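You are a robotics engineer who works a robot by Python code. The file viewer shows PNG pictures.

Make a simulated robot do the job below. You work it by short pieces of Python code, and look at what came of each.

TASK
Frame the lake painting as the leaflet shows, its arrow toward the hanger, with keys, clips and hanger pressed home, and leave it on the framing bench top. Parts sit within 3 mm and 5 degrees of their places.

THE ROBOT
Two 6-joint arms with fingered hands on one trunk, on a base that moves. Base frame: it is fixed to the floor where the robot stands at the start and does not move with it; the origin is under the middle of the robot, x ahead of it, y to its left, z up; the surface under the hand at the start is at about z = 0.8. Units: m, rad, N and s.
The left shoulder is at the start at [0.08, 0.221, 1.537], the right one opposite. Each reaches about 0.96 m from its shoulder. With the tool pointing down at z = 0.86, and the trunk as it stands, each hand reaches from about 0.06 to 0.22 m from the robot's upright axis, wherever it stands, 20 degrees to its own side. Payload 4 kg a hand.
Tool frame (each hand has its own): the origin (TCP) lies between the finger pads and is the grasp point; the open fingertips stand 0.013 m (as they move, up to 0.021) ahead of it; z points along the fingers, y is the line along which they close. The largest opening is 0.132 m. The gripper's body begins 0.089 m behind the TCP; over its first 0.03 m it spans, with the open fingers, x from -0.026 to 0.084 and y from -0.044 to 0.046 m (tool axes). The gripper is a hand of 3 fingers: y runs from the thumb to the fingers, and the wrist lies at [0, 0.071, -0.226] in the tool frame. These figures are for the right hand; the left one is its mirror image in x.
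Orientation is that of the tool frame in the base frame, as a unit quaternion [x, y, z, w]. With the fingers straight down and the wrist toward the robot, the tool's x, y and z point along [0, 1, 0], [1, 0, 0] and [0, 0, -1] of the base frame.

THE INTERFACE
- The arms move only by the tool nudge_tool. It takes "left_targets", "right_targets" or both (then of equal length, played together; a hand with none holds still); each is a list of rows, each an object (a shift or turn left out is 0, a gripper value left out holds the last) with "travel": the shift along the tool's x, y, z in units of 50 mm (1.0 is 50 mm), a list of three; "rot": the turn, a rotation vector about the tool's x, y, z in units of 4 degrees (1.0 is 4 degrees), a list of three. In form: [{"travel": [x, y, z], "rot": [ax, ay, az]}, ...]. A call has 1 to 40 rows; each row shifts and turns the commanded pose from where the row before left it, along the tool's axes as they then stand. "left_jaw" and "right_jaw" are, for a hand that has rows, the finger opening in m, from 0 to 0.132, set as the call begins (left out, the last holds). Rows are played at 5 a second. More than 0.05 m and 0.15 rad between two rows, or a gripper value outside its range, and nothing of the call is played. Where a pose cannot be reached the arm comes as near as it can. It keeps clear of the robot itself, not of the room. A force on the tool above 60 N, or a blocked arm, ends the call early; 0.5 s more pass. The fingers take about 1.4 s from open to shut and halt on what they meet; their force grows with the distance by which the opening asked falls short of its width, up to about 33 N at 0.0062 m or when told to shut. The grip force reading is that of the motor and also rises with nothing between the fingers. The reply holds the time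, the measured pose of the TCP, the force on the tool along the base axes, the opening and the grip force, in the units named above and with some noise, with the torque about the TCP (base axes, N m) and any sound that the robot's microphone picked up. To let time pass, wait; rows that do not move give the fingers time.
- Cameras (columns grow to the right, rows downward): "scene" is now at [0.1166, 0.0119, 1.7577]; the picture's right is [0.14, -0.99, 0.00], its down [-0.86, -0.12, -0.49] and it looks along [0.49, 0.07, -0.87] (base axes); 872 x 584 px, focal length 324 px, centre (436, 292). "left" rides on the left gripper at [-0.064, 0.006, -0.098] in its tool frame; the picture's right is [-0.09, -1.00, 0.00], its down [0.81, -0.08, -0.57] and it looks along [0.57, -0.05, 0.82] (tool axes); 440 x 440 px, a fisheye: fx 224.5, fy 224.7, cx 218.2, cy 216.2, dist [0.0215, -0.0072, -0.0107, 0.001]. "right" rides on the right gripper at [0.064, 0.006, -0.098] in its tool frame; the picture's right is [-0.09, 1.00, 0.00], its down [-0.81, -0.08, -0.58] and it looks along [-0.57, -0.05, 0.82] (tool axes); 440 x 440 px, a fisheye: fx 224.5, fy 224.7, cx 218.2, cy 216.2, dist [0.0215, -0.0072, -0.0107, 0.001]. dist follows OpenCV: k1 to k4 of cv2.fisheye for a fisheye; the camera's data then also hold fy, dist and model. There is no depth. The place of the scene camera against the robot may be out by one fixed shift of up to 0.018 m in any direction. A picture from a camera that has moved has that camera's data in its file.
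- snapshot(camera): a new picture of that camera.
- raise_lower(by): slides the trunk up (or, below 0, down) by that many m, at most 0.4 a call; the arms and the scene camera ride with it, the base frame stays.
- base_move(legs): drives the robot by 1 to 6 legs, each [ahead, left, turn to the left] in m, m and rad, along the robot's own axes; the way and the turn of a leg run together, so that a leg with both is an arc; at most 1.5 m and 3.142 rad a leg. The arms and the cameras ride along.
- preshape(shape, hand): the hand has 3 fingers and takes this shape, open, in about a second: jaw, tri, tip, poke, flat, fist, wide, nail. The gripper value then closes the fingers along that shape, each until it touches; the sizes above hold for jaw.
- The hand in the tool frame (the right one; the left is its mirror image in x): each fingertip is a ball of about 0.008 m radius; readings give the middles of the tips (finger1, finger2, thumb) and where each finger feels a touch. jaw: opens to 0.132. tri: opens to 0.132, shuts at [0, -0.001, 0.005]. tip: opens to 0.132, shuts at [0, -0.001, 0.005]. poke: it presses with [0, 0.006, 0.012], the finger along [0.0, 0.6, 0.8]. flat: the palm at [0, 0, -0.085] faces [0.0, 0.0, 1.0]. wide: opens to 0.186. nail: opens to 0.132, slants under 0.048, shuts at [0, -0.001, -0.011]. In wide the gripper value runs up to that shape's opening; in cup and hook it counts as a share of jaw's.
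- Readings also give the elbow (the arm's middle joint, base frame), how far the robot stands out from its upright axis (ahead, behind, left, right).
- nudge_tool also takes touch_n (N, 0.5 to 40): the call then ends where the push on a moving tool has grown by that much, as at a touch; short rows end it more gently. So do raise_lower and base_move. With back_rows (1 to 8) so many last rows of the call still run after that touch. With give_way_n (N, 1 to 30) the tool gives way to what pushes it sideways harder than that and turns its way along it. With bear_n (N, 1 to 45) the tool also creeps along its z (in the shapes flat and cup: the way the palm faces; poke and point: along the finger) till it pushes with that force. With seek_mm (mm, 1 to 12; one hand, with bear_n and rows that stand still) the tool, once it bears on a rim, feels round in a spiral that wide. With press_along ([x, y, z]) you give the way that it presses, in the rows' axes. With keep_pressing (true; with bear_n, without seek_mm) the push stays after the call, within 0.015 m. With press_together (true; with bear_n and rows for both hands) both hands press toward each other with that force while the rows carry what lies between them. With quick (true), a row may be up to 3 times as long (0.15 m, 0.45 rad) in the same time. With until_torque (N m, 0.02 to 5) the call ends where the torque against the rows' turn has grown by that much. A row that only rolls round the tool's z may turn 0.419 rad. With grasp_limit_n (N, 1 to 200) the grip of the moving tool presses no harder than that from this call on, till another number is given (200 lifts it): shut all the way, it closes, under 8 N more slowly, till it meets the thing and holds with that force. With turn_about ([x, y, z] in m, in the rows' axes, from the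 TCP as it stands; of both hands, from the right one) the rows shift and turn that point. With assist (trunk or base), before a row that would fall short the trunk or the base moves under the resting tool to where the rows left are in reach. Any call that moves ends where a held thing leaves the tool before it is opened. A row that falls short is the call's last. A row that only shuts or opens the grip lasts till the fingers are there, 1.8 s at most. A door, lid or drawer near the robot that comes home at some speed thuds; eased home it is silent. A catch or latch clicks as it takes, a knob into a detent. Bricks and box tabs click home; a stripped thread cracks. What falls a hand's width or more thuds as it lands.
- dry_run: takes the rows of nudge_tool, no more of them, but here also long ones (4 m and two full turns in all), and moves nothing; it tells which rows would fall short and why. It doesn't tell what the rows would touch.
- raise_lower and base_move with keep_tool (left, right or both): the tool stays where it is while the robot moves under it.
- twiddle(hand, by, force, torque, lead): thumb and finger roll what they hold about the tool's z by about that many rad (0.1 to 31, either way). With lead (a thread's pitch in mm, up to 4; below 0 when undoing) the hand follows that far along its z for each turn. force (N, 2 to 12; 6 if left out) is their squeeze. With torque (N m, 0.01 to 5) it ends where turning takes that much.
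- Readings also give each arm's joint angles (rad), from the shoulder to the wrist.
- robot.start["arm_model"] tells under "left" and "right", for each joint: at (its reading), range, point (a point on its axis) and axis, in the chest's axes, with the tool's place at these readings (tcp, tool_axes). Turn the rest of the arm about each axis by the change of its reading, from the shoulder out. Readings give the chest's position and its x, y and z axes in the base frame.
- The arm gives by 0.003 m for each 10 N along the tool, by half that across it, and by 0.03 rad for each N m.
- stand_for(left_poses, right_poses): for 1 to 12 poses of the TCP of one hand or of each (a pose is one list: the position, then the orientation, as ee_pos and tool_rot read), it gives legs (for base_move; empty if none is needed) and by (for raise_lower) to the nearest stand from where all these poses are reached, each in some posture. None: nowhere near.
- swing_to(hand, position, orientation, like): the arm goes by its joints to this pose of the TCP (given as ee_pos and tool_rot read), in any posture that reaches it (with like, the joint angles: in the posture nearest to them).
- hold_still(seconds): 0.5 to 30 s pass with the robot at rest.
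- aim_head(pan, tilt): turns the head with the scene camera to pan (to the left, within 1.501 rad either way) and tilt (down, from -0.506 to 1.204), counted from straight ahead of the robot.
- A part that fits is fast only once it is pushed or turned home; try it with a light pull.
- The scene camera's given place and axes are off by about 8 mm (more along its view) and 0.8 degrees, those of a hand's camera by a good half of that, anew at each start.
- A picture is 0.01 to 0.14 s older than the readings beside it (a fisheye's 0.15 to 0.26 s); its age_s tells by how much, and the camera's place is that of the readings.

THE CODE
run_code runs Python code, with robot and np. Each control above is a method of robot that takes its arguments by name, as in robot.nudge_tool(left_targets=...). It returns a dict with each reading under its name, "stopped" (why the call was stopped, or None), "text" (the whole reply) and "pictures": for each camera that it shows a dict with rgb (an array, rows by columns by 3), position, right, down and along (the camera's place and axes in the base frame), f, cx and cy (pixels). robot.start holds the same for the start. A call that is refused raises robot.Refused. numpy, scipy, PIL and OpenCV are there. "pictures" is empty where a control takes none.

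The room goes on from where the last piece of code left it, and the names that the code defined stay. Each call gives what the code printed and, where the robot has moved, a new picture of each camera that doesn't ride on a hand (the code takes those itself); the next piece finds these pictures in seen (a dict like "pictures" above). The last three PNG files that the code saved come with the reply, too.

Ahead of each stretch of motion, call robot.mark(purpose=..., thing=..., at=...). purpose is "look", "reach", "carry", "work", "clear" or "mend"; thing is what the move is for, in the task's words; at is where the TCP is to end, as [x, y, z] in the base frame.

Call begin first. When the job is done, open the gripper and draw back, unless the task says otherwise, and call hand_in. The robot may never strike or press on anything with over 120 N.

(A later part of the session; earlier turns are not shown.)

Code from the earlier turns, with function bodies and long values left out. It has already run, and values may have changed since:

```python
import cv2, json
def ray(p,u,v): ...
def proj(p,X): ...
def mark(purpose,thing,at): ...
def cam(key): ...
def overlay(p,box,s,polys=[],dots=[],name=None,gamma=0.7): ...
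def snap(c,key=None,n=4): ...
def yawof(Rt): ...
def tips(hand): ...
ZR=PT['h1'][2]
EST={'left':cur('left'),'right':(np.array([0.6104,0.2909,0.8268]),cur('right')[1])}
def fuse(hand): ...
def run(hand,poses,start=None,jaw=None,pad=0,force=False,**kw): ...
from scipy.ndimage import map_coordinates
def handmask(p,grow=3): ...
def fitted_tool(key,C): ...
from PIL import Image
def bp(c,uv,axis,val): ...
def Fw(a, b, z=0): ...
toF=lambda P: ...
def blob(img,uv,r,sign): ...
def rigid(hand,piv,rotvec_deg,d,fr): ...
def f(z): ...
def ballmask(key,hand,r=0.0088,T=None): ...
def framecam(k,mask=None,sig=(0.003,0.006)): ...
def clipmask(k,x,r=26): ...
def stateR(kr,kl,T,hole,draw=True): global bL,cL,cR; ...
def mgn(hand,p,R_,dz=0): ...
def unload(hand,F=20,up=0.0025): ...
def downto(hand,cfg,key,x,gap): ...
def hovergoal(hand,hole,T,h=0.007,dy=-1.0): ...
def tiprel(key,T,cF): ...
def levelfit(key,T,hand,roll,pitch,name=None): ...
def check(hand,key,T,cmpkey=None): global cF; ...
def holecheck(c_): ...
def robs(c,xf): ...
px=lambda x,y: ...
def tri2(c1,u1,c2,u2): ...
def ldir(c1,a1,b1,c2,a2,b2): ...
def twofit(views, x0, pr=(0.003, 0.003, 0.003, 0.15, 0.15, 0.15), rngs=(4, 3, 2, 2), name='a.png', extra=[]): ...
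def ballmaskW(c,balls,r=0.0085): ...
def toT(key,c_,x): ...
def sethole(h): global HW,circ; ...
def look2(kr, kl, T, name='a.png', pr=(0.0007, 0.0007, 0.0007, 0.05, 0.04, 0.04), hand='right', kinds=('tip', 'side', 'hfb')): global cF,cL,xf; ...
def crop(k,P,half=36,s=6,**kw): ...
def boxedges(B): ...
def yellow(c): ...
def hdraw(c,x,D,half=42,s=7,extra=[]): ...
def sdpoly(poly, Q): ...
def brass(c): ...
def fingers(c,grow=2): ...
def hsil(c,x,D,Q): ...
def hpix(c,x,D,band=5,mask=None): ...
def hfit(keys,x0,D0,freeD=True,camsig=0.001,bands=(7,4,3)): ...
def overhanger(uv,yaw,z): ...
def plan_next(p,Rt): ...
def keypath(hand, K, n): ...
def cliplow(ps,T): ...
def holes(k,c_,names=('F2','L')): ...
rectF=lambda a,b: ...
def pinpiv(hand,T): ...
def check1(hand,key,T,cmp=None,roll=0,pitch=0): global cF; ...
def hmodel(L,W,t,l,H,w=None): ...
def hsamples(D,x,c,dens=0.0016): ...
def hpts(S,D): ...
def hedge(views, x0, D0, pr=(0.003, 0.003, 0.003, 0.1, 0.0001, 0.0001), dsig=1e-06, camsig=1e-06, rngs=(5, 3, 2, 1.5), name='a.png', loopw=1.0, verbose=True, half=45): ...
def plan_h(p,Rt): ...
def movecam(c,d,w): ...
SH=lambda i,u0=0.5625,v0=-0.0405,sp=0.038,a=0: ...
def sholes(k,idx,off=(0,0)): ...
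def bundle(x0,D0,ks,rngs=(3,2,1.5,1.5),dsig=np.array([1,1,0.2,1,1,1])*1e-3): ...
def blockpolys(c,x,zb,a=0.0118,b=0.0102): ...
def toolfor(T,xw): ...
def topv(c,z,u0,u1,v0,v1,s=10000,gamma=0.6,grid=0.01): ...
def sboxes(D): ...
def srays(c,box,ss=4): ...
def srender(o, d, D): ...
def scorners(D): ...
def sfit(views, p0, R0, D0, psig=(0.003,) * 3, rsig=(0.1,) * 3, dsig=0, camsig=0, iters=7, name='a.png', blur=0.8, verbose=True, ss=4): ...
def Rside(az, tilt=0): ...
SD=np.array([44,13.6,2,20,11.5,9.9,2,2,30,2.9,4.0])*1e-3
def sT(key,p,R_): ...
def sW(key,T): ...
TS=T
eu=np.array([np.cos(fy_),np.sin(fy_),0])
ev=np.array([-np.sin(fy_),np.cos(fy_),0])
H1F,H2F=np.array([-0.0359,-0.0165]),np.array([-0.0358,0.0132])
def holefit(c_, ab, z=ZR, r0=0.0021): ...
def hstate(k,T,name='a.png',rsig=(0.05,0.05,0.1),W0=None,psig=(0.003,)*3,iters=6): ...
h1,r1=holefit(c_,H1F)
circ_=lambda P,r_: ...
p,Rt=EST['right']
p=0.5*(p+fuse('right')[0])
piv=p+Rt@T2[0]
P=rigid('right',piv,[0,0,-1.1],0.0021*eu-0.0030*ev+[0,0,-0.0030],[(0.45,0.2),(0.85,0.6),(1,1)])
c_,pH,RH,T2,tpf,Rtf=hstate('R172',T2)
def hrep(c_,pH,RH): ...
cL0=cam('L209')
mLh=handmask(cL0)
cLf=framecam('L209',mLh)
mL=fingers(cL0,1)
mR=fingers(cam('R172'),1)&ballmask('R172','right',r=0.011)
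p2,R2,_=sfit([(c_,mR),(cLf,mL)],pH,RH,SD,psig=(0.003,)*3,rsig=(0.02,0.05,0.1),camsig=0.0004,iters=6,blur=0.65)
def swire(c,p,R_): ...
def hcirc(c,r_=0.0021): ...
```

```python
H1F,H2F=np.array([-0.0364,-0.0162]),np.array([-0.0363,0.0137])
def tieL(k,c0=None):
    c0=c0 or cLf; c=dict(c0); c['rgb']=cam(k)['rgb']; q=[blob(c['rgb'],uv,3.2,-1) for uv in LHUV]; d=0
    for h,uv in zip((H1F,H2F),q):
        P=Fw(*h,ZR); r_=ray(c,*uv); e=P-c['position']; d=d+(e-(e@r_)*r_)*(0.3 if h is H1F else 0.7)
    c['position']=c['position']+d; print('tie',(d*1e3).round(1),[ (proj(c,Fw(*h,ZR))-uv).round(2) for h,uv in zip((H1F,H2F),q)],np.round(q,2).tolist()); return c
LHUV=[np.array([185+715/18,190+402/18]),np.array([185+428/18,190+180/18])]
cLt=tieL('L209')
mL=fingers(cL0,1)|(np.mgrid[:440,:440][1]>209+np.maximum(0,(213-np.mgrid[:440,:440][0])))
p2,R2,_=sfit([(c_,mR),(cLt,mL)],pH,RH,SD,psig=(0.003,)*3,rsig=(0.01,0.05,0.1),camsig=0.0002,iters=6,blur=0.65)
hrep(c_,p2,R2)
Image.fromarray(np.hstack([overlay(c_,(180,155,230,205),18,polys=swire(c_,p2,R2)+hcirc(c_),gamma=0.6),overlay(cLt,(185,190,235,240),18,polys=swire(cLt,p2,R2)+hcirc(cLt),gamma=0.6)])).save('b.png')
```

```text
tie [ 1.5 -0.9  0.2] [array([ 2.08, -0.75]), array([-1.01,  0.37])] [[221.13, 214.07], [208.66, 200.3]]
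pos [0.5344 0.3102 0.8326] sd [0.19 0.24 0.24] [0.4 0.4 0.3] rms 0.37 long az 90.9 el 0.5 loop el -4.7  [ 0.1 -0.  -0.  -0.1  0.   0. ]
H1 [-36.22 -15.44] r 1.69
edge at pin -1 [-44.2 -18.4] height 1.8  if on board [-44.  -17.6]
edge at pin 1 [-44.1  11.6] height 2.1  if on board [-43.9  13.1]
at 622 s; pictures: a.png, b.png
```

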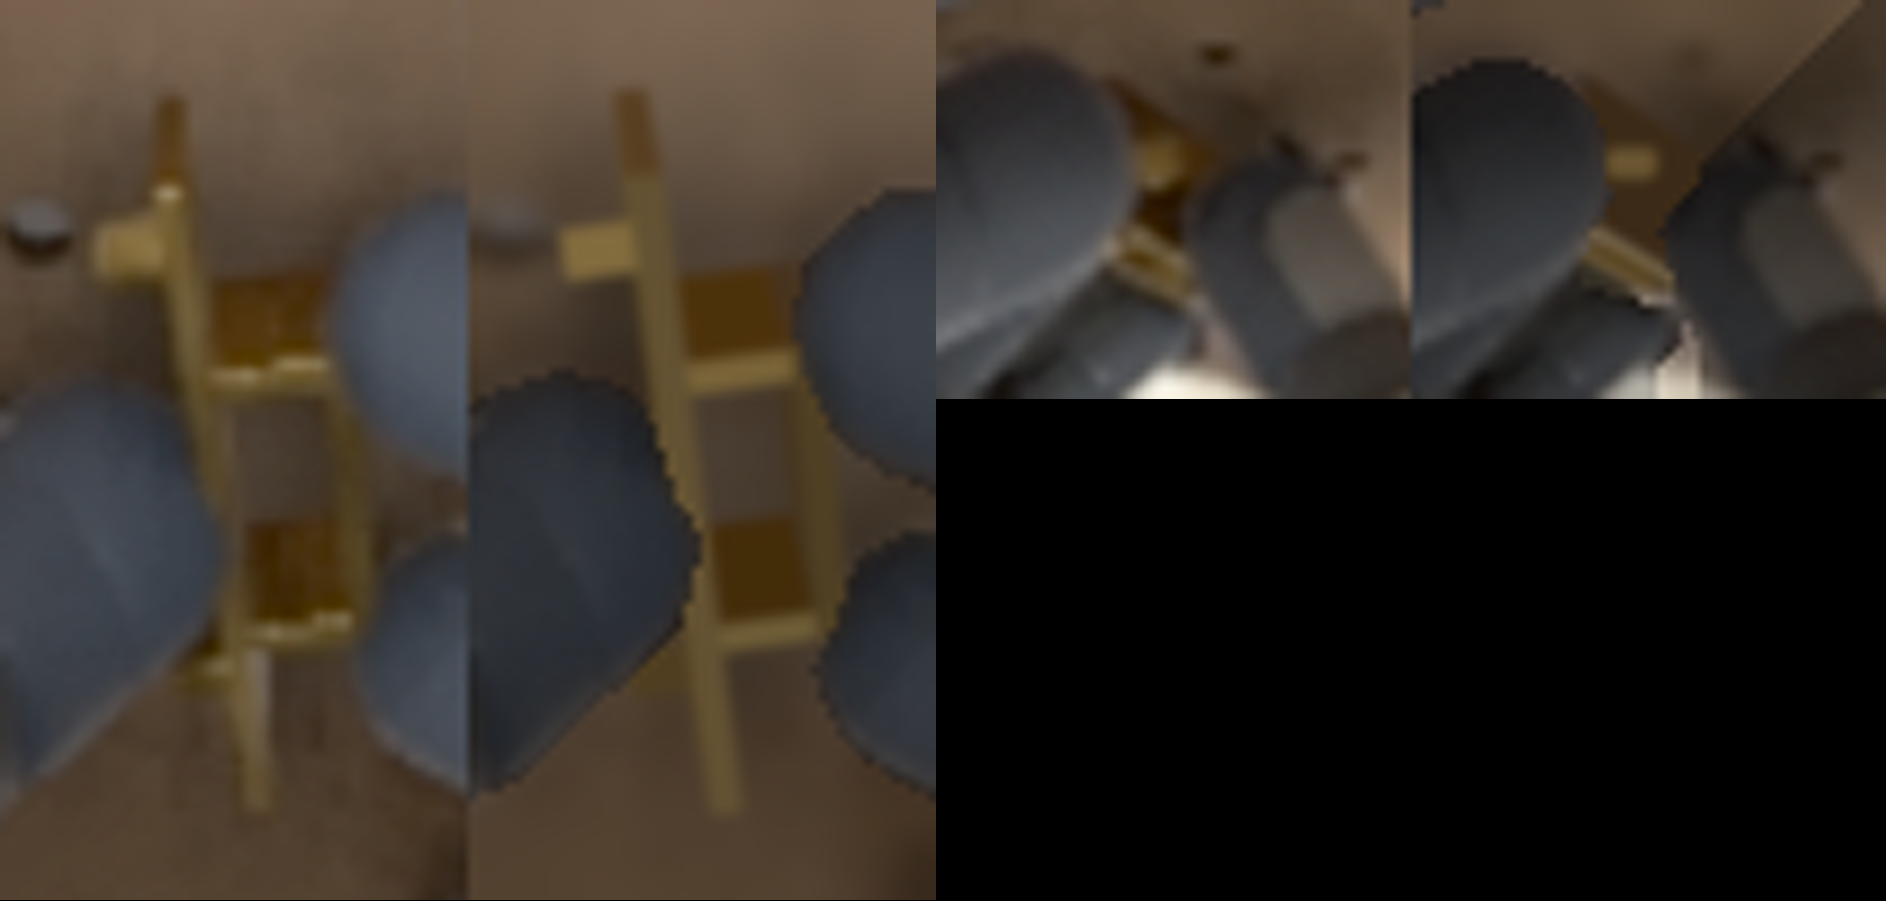

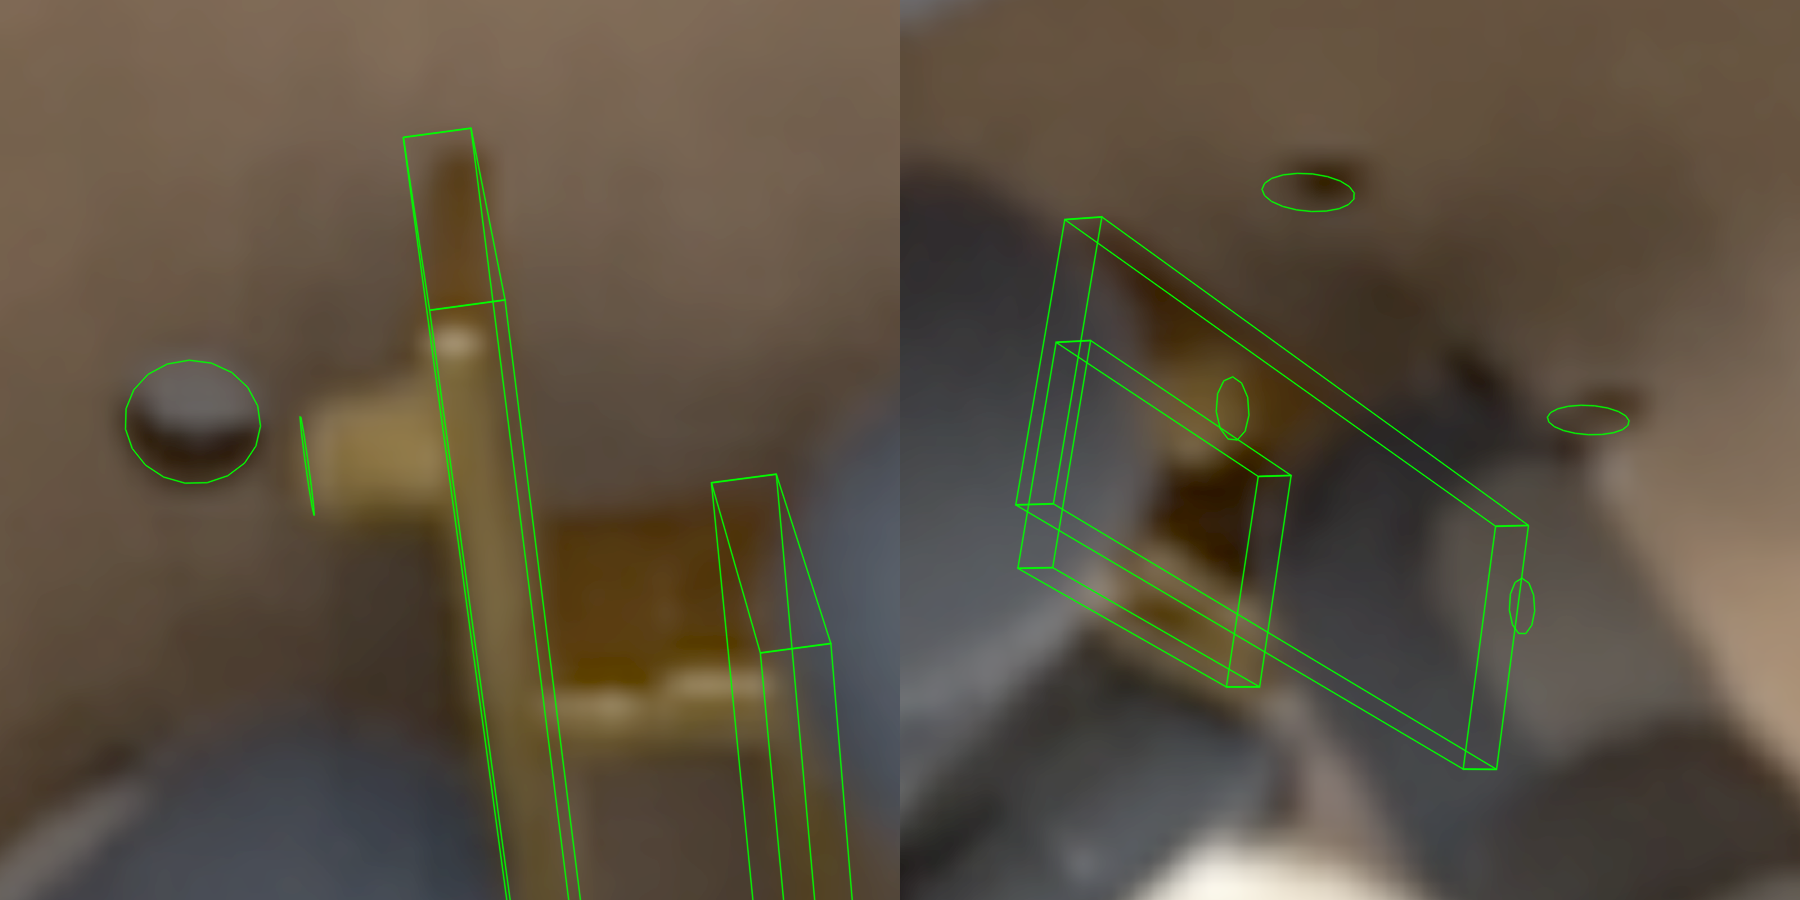

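```python
p,Rt=EST['right']; print(p,fuse('right')[0]); 
d=0.0016*ev
P=[(p+d*a+[0,0,-z_],Rt) for a,z_ in ((0.6,0.0003),(1,0.0008),(1,0.0014),(1,0.002),(1,0.0025))]
mark('carry','hanger',P[-1][0])
r=run('right',P,pad=2,touch_n=1.5)
snap('right','R173',6); snap('left','L210',6)
c_,pH,RH,T3,tpf,Rtf=hstate('R173',T2)
hrep(c_,pH,RH)
LHUV=[np.array([185+715/18,190+402/18]),np.array([185+428/18,190+180/18])]
def tieL(k):
    c=dict(cLf); c['rgb']=cam(k)['rgb']; uv=blob(c['rgb'],LHUV[1],3.2,-1) if 0 else np.array([208.66,200.3])
    P=Fw(*H2F,ZR); r_=ray(c,*uv); e=P-c['position']; c['position']=c['position']+e-(e@r_)*r_; return c
cLt=tieL('L210')
Image.fromarray(np.hstack([overlay(c_,(180,155,230,205),18,polys=swire(c_,pH,RH)+hcirc(c_),gamma=0.6),overlay(cLt,(185,190,235,240),18,polys=swire(cLt,pH,RH)+hcirc(cLt),gamma=0.6)])).save('b.png')
```

```text
[0.5323 0.3092 0.8421] [0.5327 0.3096 0.8413]
t 623.6 stopped None rows 7 margin 0.312
  | right_touch: [[0.0111, 0.0046, 0.0041], [-0.0087, 0.0047, 0.0053], [0.0003, -0.0045, 0.0054]]
right pos [0.5313 0.3119 0.8397] yaw -179.71 z [-0.0302 -0.0083 -0.9995] F [-0.5 -0.5 -0.3] T [ 0.03 -0.03  0.06] w 0.006 g 3.0 q [-0.93  0.18  1.07 -0.68 -0.92 -1.89]
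   fused [0.5313 0.3106 0.8397] err mm [-1.  -0.2  0. ] deg [0.04 0.04 0.02]
pos [0.534  0.3124 0.8301] sd [0.09 0.39 0.61] [0.7 0.5 0.3] rms 0.36 long az 90.9 el 0.0 loop el -4.5  
tool [0.528  0.3133 0.8379] yaw 181.01 [-0.025 -0.003 -1.   ] cam shift [-2.9  3.3 -2.1] in tool [ 1.  -6.1  7.6]
H1 [-36.38 -16.16] r 2.14
edge at pin -1 [-44.6 -16.2] height -0.5  if on board [-44.6 -16.4]
edge at pin 1 [-44.5  13.8] height -0.5  if on board [-44.5  13.4]
at 624 s; pictures: scene, a.png, b.png
```

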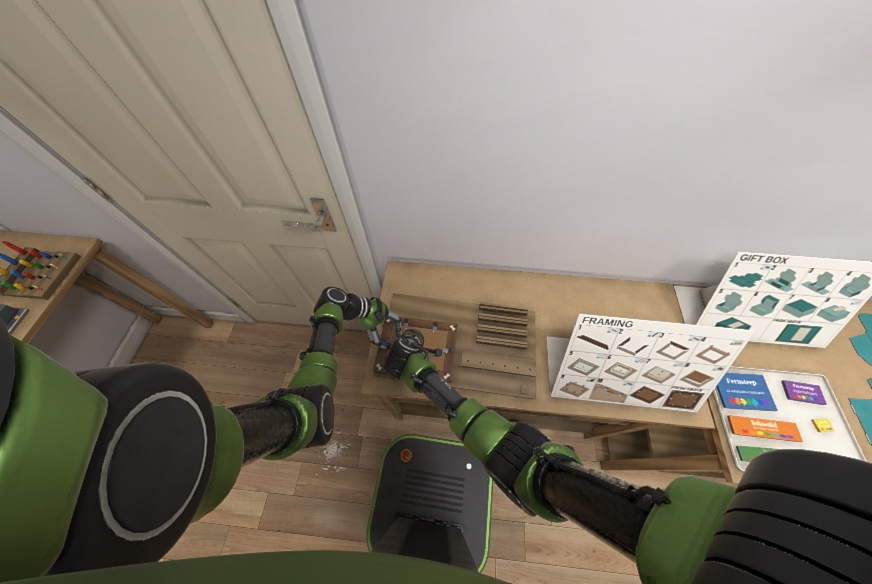

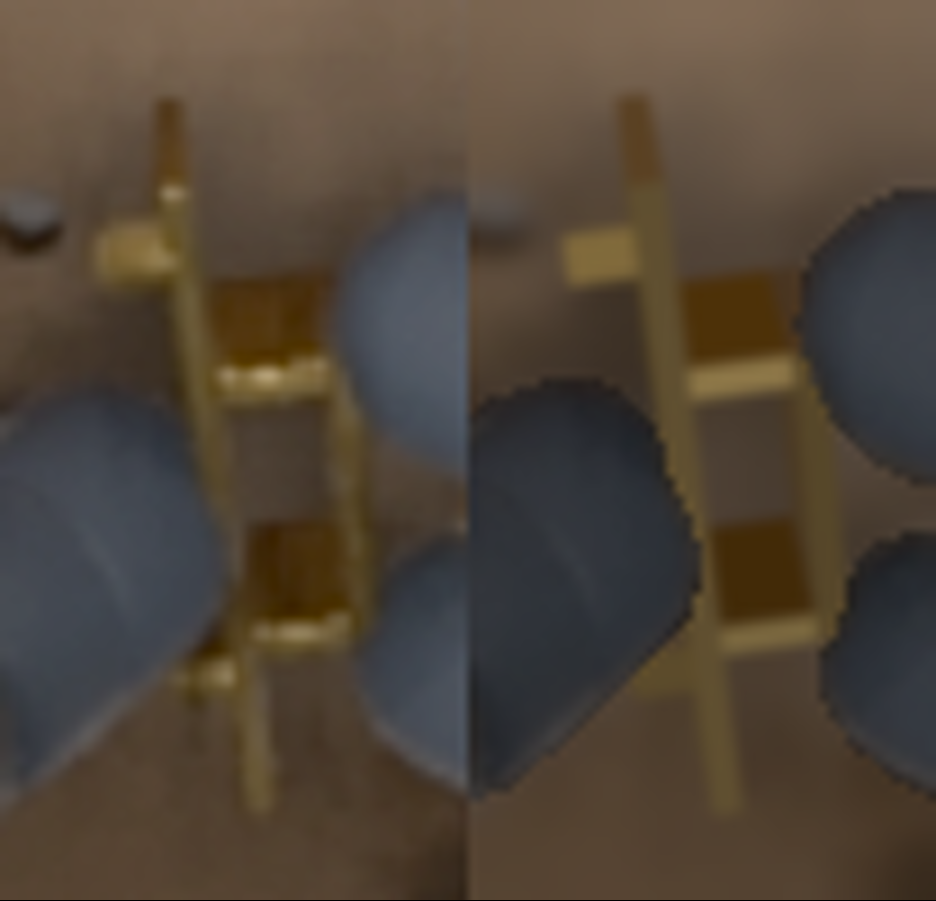

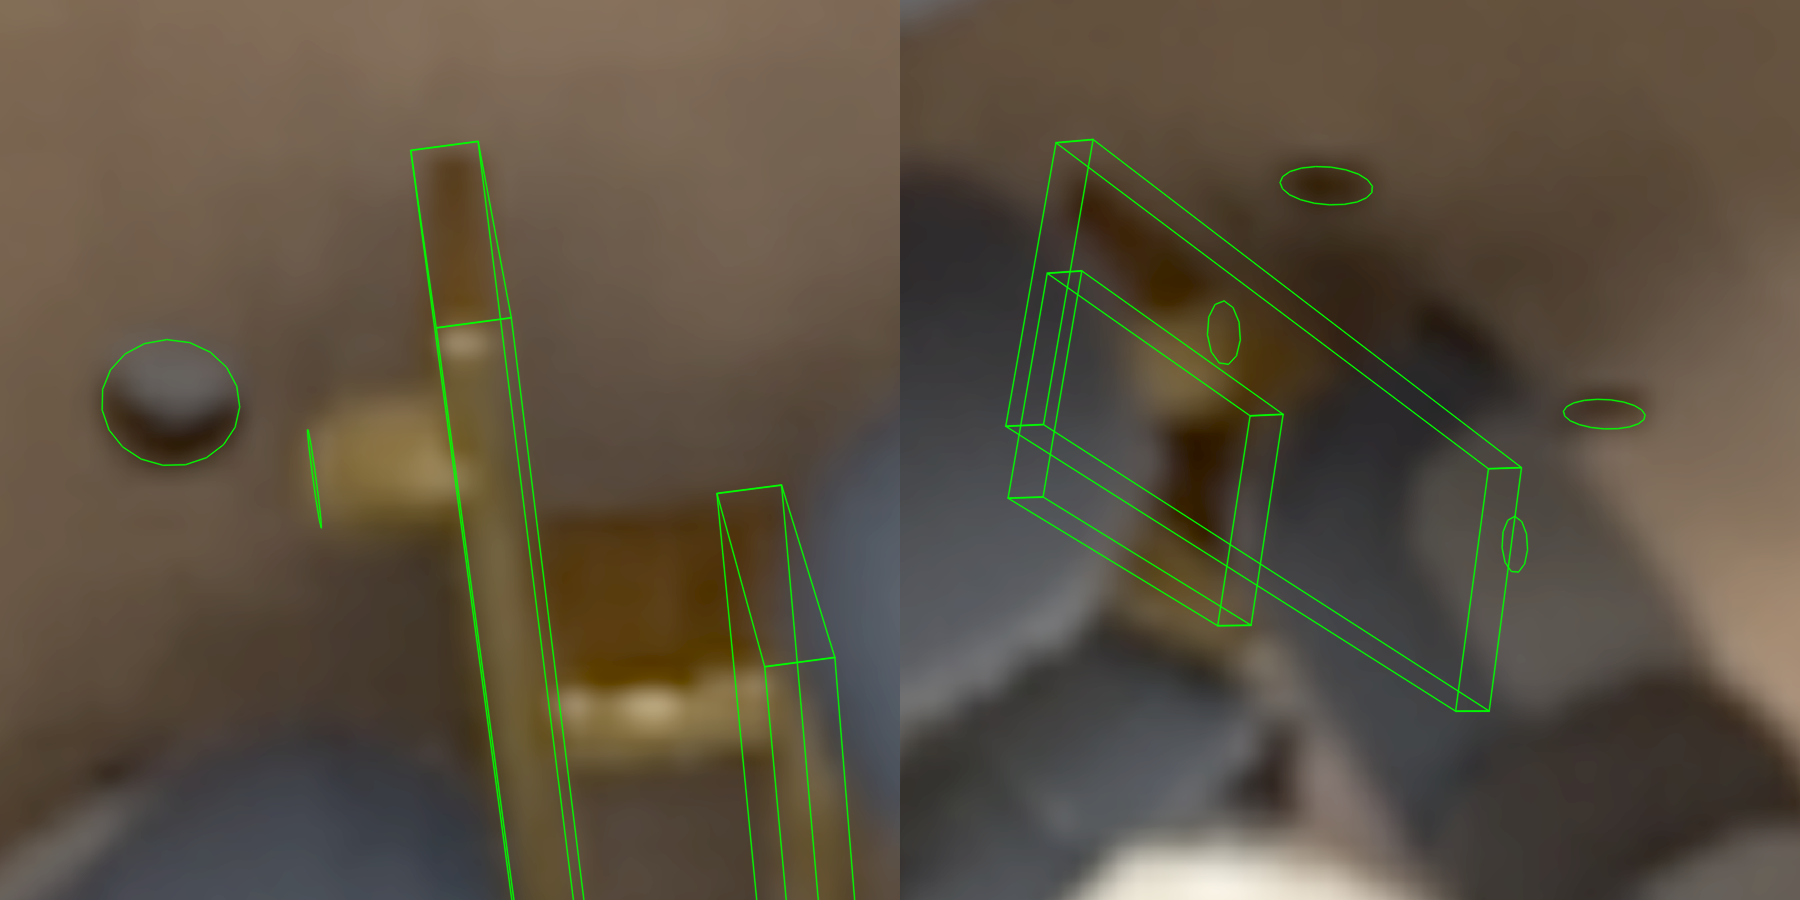

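```python
p,Rt=EST['right']
d=0.0006*ev+0.0001*eu
P=[(p+d*a+[0,0,-z_],Rt) for a,z_ in ((1,0.0004),(1,0.0009),(1,0.0014),(1,0.0018))]
r=run('right',P,pad=2,touch_n=1.5)
snap('right','R174',6); snap('left','L211',6)
c_,pH,RH,T3,tpf,Rtf=hstate('R174',T3)
hrep(c_,pH,RH)
cLt=tieL('L211')
Image.fromarray(np.hstack([overlay(c_,(180,155,230,205),18,polys=swire(c_,pH,RH)+hcirc(c_),gamma=0.6),overlay(cLt,(185,190,235,240),18,polys=swire(cLt,pH,RH)+hcirc(cLt),gamma=0.6)])).save('b.png')
```

```text
t 625.4 stopped stopped in row 6 (right hand): the force on the tool changed by as much as was asked; the commanded pose now lies on the row's line, as far along as the tool got rows 6 margin 0.302
  | right_touch: [[0.011, 0.0043, 0.0041], [-0.0091, 0.0057, 0.0049], [-0.0006, -0.0048, 0.006]]
  | stopped in row 6 (right hand): the force on the tool changed by as much as was asked; the commanded pose now lies on the row's line, as far along as the tool got
right pos [0.5331 0.311  0.8389] yaw -179.71 z [-0.0287 -0.0069 -0.9996] F [-0.5 -0.5  1.7] T [ 0.03 -0.01  0.01] w 0.0063 g 3.6 q [-0.93  0.18  1.06 -0.68 -0.92 -1.89]
   fused [0.5324 0.3106 0.8382] err mm [ 0.1 -0.9  0.3] deg [ 0.03 -0.08  0.03]
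pos [0.5349 0.3136 0.8291] sd [0.08 0.39 0.59] [0.8 0.6 0.3] rms 0.42 long az 91.4 el 1.8 loop el -4.5  
tool [0.529  0.3142 0.8369] yaw 181.03 [-0.025 -0.003 -1.   ] cam shift [-2.3  3.4 -0.9] in tool [ 0.7 -6.   7.7]
H1 [-36.26 -16.12] r 2.19
edge at pin -1 [-43.5 -14.8] height -2.0  if on board [-43.7 -15.7]
edge at pin 1 [-43.7  15.2] height -1.0  if on board [-43.7  14.5]
at 625 s; pictures: scene, a.png, b.png
```

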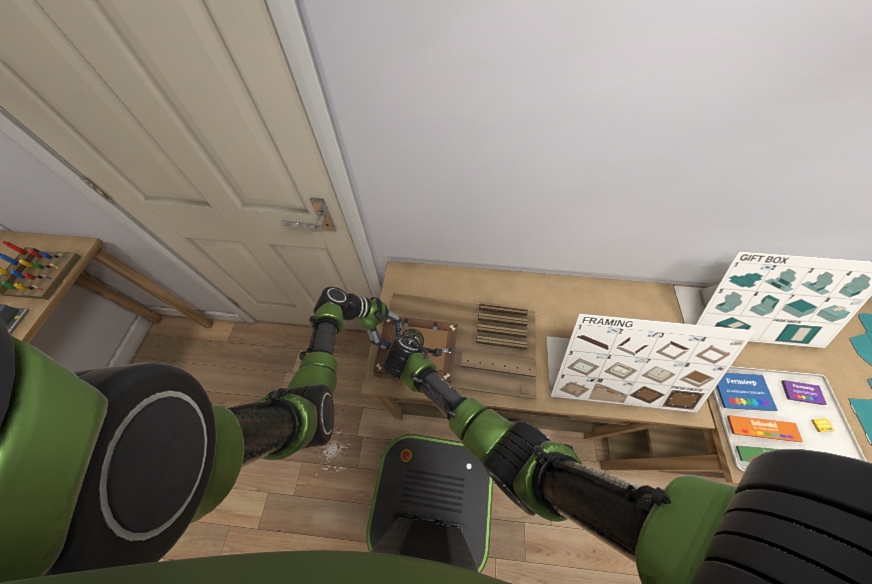

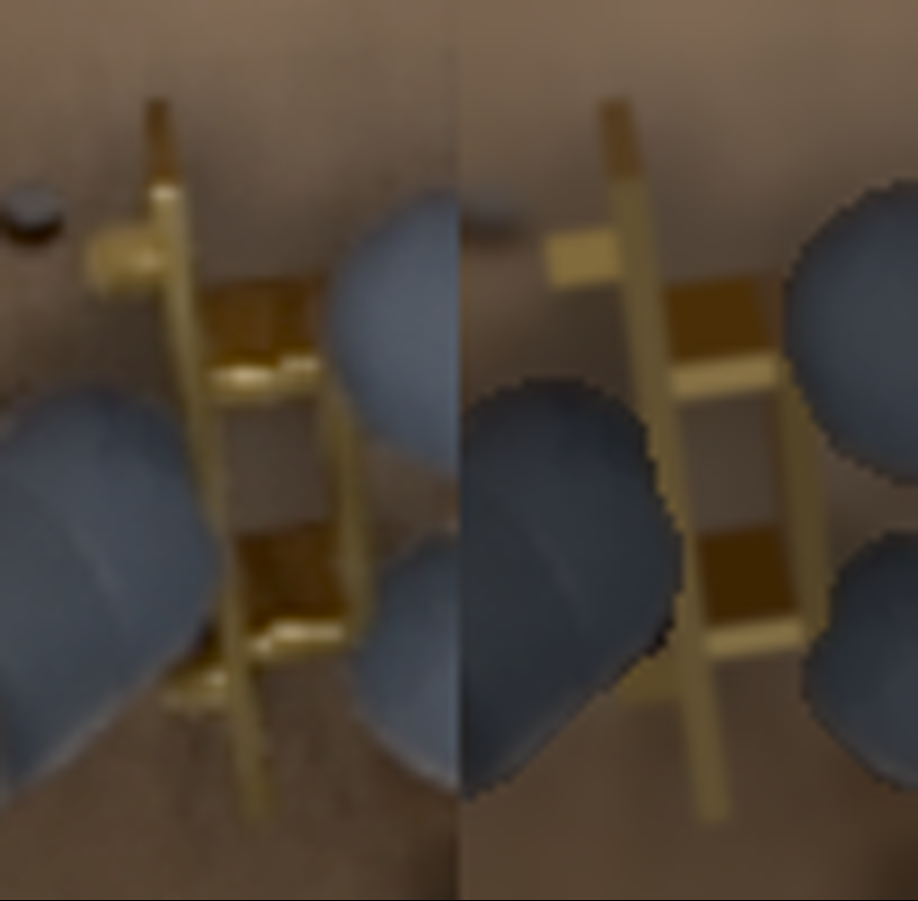

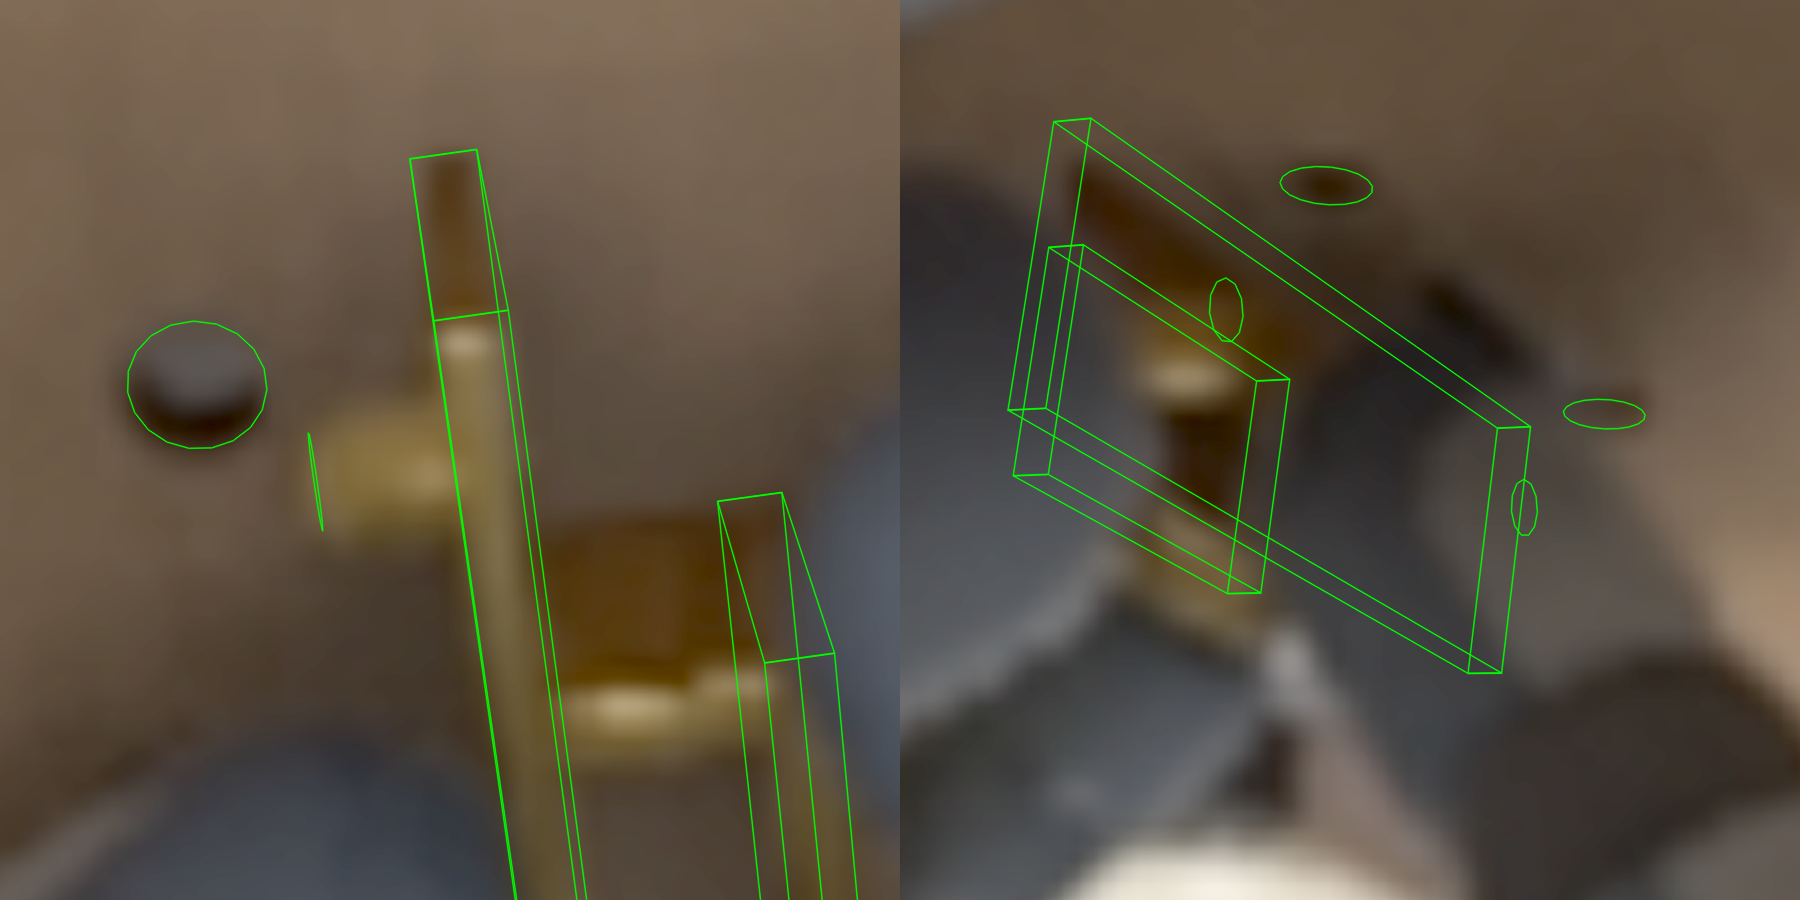

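```python
mark('work','hanger',EST['right'][0]+[0.013,0,0.008])
p,Rt=EST['right']
r=run('right',[(p+[0,0,0.0002],Rt),(p+[0,0,0.0004],Rt)],jaw=0.019,pad=3)
print(tips('right'))
snap('right','R175',6); snap('left','L212',6)
def onboard(tilt,u,v,yaw=0):  # pivot edge centre at F(u,v)
    R_=Rside(91.15+yaw,tilt); return Fw(u,v,ZR)-R_@[-SD[1]/2,0,0],R_
W0=onboard(-4.5,-0.0437,-0.0008)
c_,pH,RH,T3,tpf,Rtf=hstate('R175',None,W0=W0,psig=(0.002,0.002,1e-9),rsig=(0.003,0.05,0.1))
hrep(c_,pH,RH)
cLt=tieL('L212')
Image.fromarray(np.hstack([overlay(c_,(170,155,250,235),900/80,polys=swire(c_,pH,RH)+hcirc(c_),gamma=0.6),overlay(cLt,(185,190,235,240),18,polys=swire(cLt,pH,RH)+hcirc(cLt),gamma=0.6)])).save('b.png')
```

```text
t 627.4 stopped None rows 5 margin 0.306
right pos [0.533  0.3107 0.8392] yaw -179.71 z [-0.0302 -0.0083 -0.9995] F [ 0.6 -0.8  0. ] T [ 0.02 -0.    0.01] w 0.0183 g 0.1 q [-0.93  0.18  1.06 -0.68 -0.92 -1.89]
   fused [0.5324 0.3103 0.8385] err mm [-0.  -0.3 -0.1] deg [-0.05  0.05 -0.  ]
[[ 0.0118  0.0175  0.0051]
 [-0.0118  0.018   0.0056]
 [ 0.     -0.019   0.0043]]
pos [0.5339 0.3117 0.8306] sd [0.07 0.06 0.  ] [0.2 0.5 0.3] rms 0.43 long az 91.9 el -0.0 loop el -6.4  
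tool [0.529  0.3138 0.8373] yaw 181.02 [-0.026 -0.003 -1.   ] cam shift [-2.3  3.3 -0.9] in tool [ 2.1 -5.1  6.5]
H1 [-36.19 -16.26] r 2.15
edge at pin -1 [-44.1 -16.9] height 0.0  if on board [-44.1 -16.9]
edge at pin 1 [-44.6  13.1] height 0.0  if on board [-44.6  13.1]
at 627 s; pictures: scene, a.png, b.png
```

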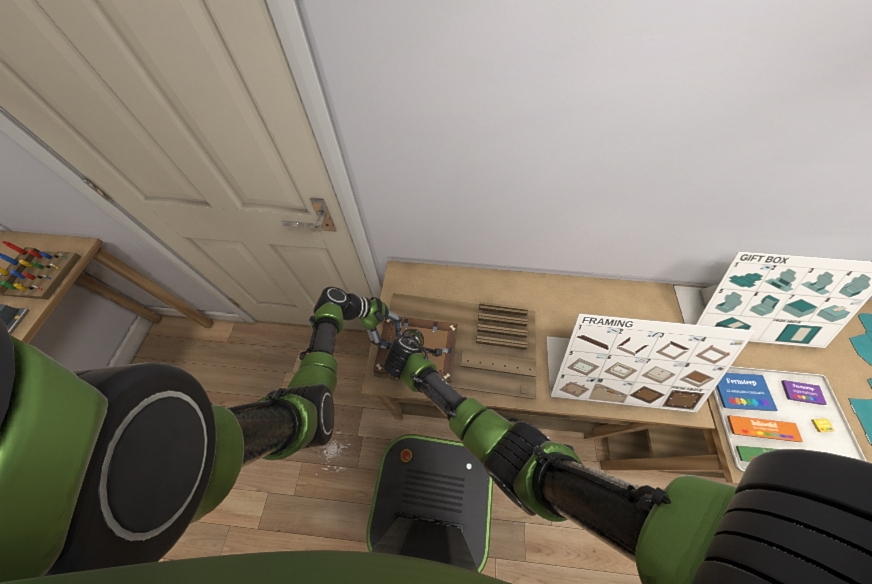

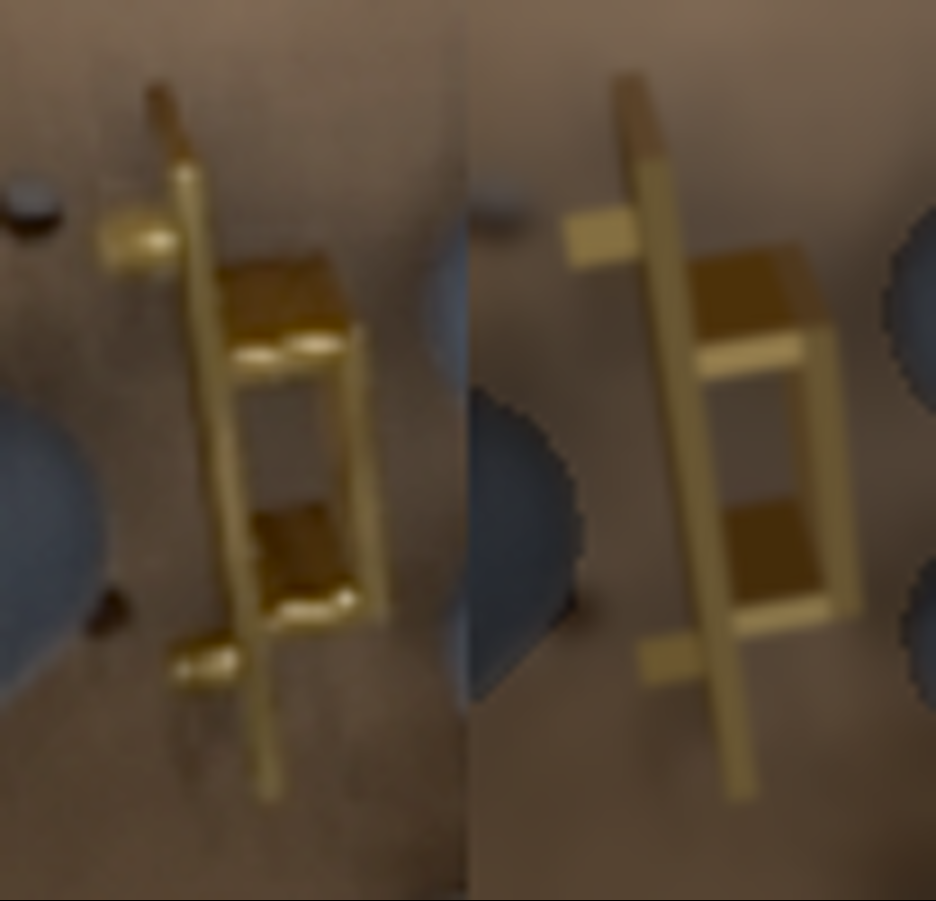

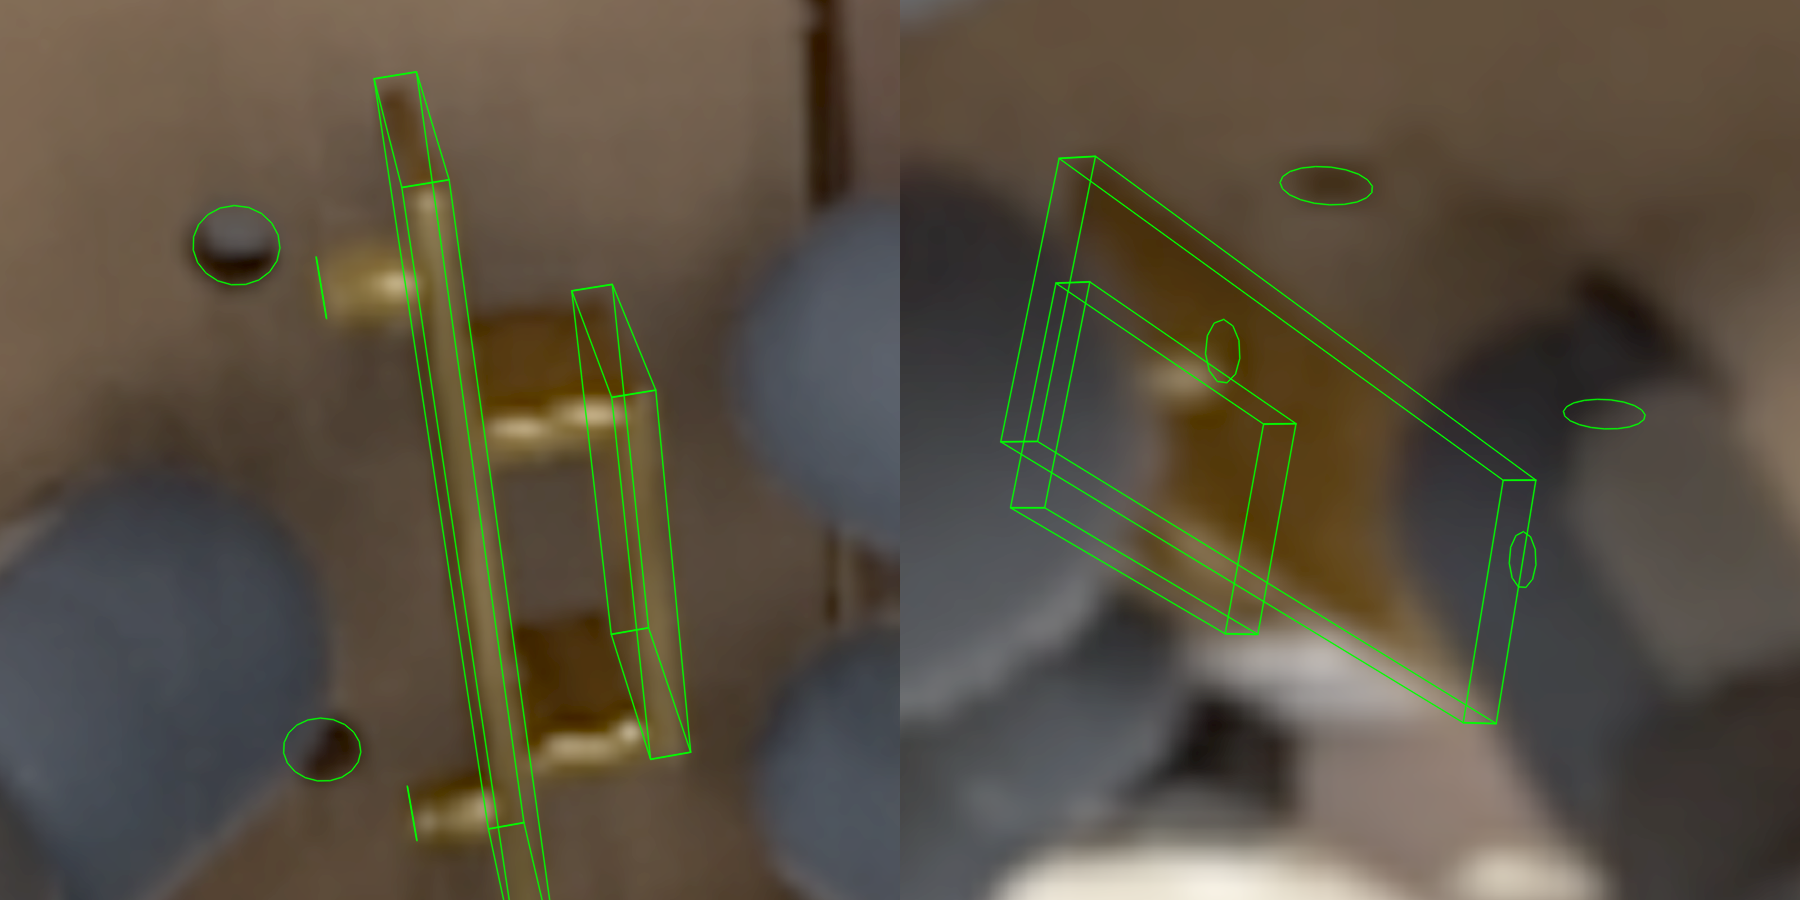

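```python
Y_,X_=np.mgrid[:440,:440]
mR=fingers(cam('R175'),1)&ballmask('R175','right',r=0.011)
mL=fingers(cam('L212'),1)|(X_>212)|(Y_>224)
c166=cam('R166'); 
p2,R2,D2=sfit([(c_,mR),(cLt,mL)],pH,RH,SD,psig=(0.002,)*3,rsig=(0.003,0.05,0.1),dsig=0.001,camsig=0.0003,iters=9,blur=0.65)
for s in(-1,1):
    e=p2+R2@[-D2[1]/2,s*D2[8]/2,0]; e2=bp(c_,proj(c_,e),2,ZR); print('edge at pin',s,(toF(e)*1e3).round(1),'height %.1f'%((e[2]-ZR)*1e3),' if on board',(toF(e2)*1e3).round(1))
# ball centres from the picture (circle fit on the visible front of each tip)
def ballfit(c,P0,r_=0.008):
    f=cv2.GaussianBlur(c['rgb'].astype(np.float32),(0,0),0.4); g=(f[...,2]-0.75*f[...,0]); uv=proj(c,P0); R_=c['f']*r_/np.linalg.norm(P0-c['position']); return uv,R_
B=[tpf+Rtf@t for t in tips('right')]
print([(toF(b)*1e3).round(1).tolist()+[round((b[2]-ZR)*1e3,1)] for b in B])
polys=[]
for b in B:
    b=b+Rtf@[0,-0.001,0]; uv,R_=ballfit(c_,b); polys.append([uv+R_*np.array([np.cos(a),np.sin(a)]) for a in np.linspace(0,6.283,40)])
overlay(c_,(165,150,275,250),9,polys=polys+swire(c_,p2,R2),name='b.png',gamma=0.6);
```

```text
pos [0.5339 0.3116 0.831 ] sd [0.28 0.34 0.38] [0.2 0.8 0.3] rms 0.39 long az 91.8 el -0.1 loop el -8.1 (array([43.96, 12.72,  1.5 , 19.72, 10.28,  9.47,  1.88,  1.7 , 29.97,  2.56,  3.81]), array([0.59, 0.53, 0.12, 0.19, 0.35, 0.15, 0.12, 0.19, 0.25, 0.18, 0.2 ])) [ 0.2 -0.1 -0.1 -0.2  0.1  0. ]
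edge at pin -1 [-44.1 -17. ] height 0.9  if on board [-44.  -16.6]
edge at pin 1 [-44.4  13. ] height 0.8  if on board [-44.4  13.6]
[[-67.7, -11.5, np.float64(8.8)], [-68.1, 12.1, np.float64(8.3)], [-31.1, 0.2, np.float64(8.7)]]
at 627 s; pictures: a.png, b.png
```

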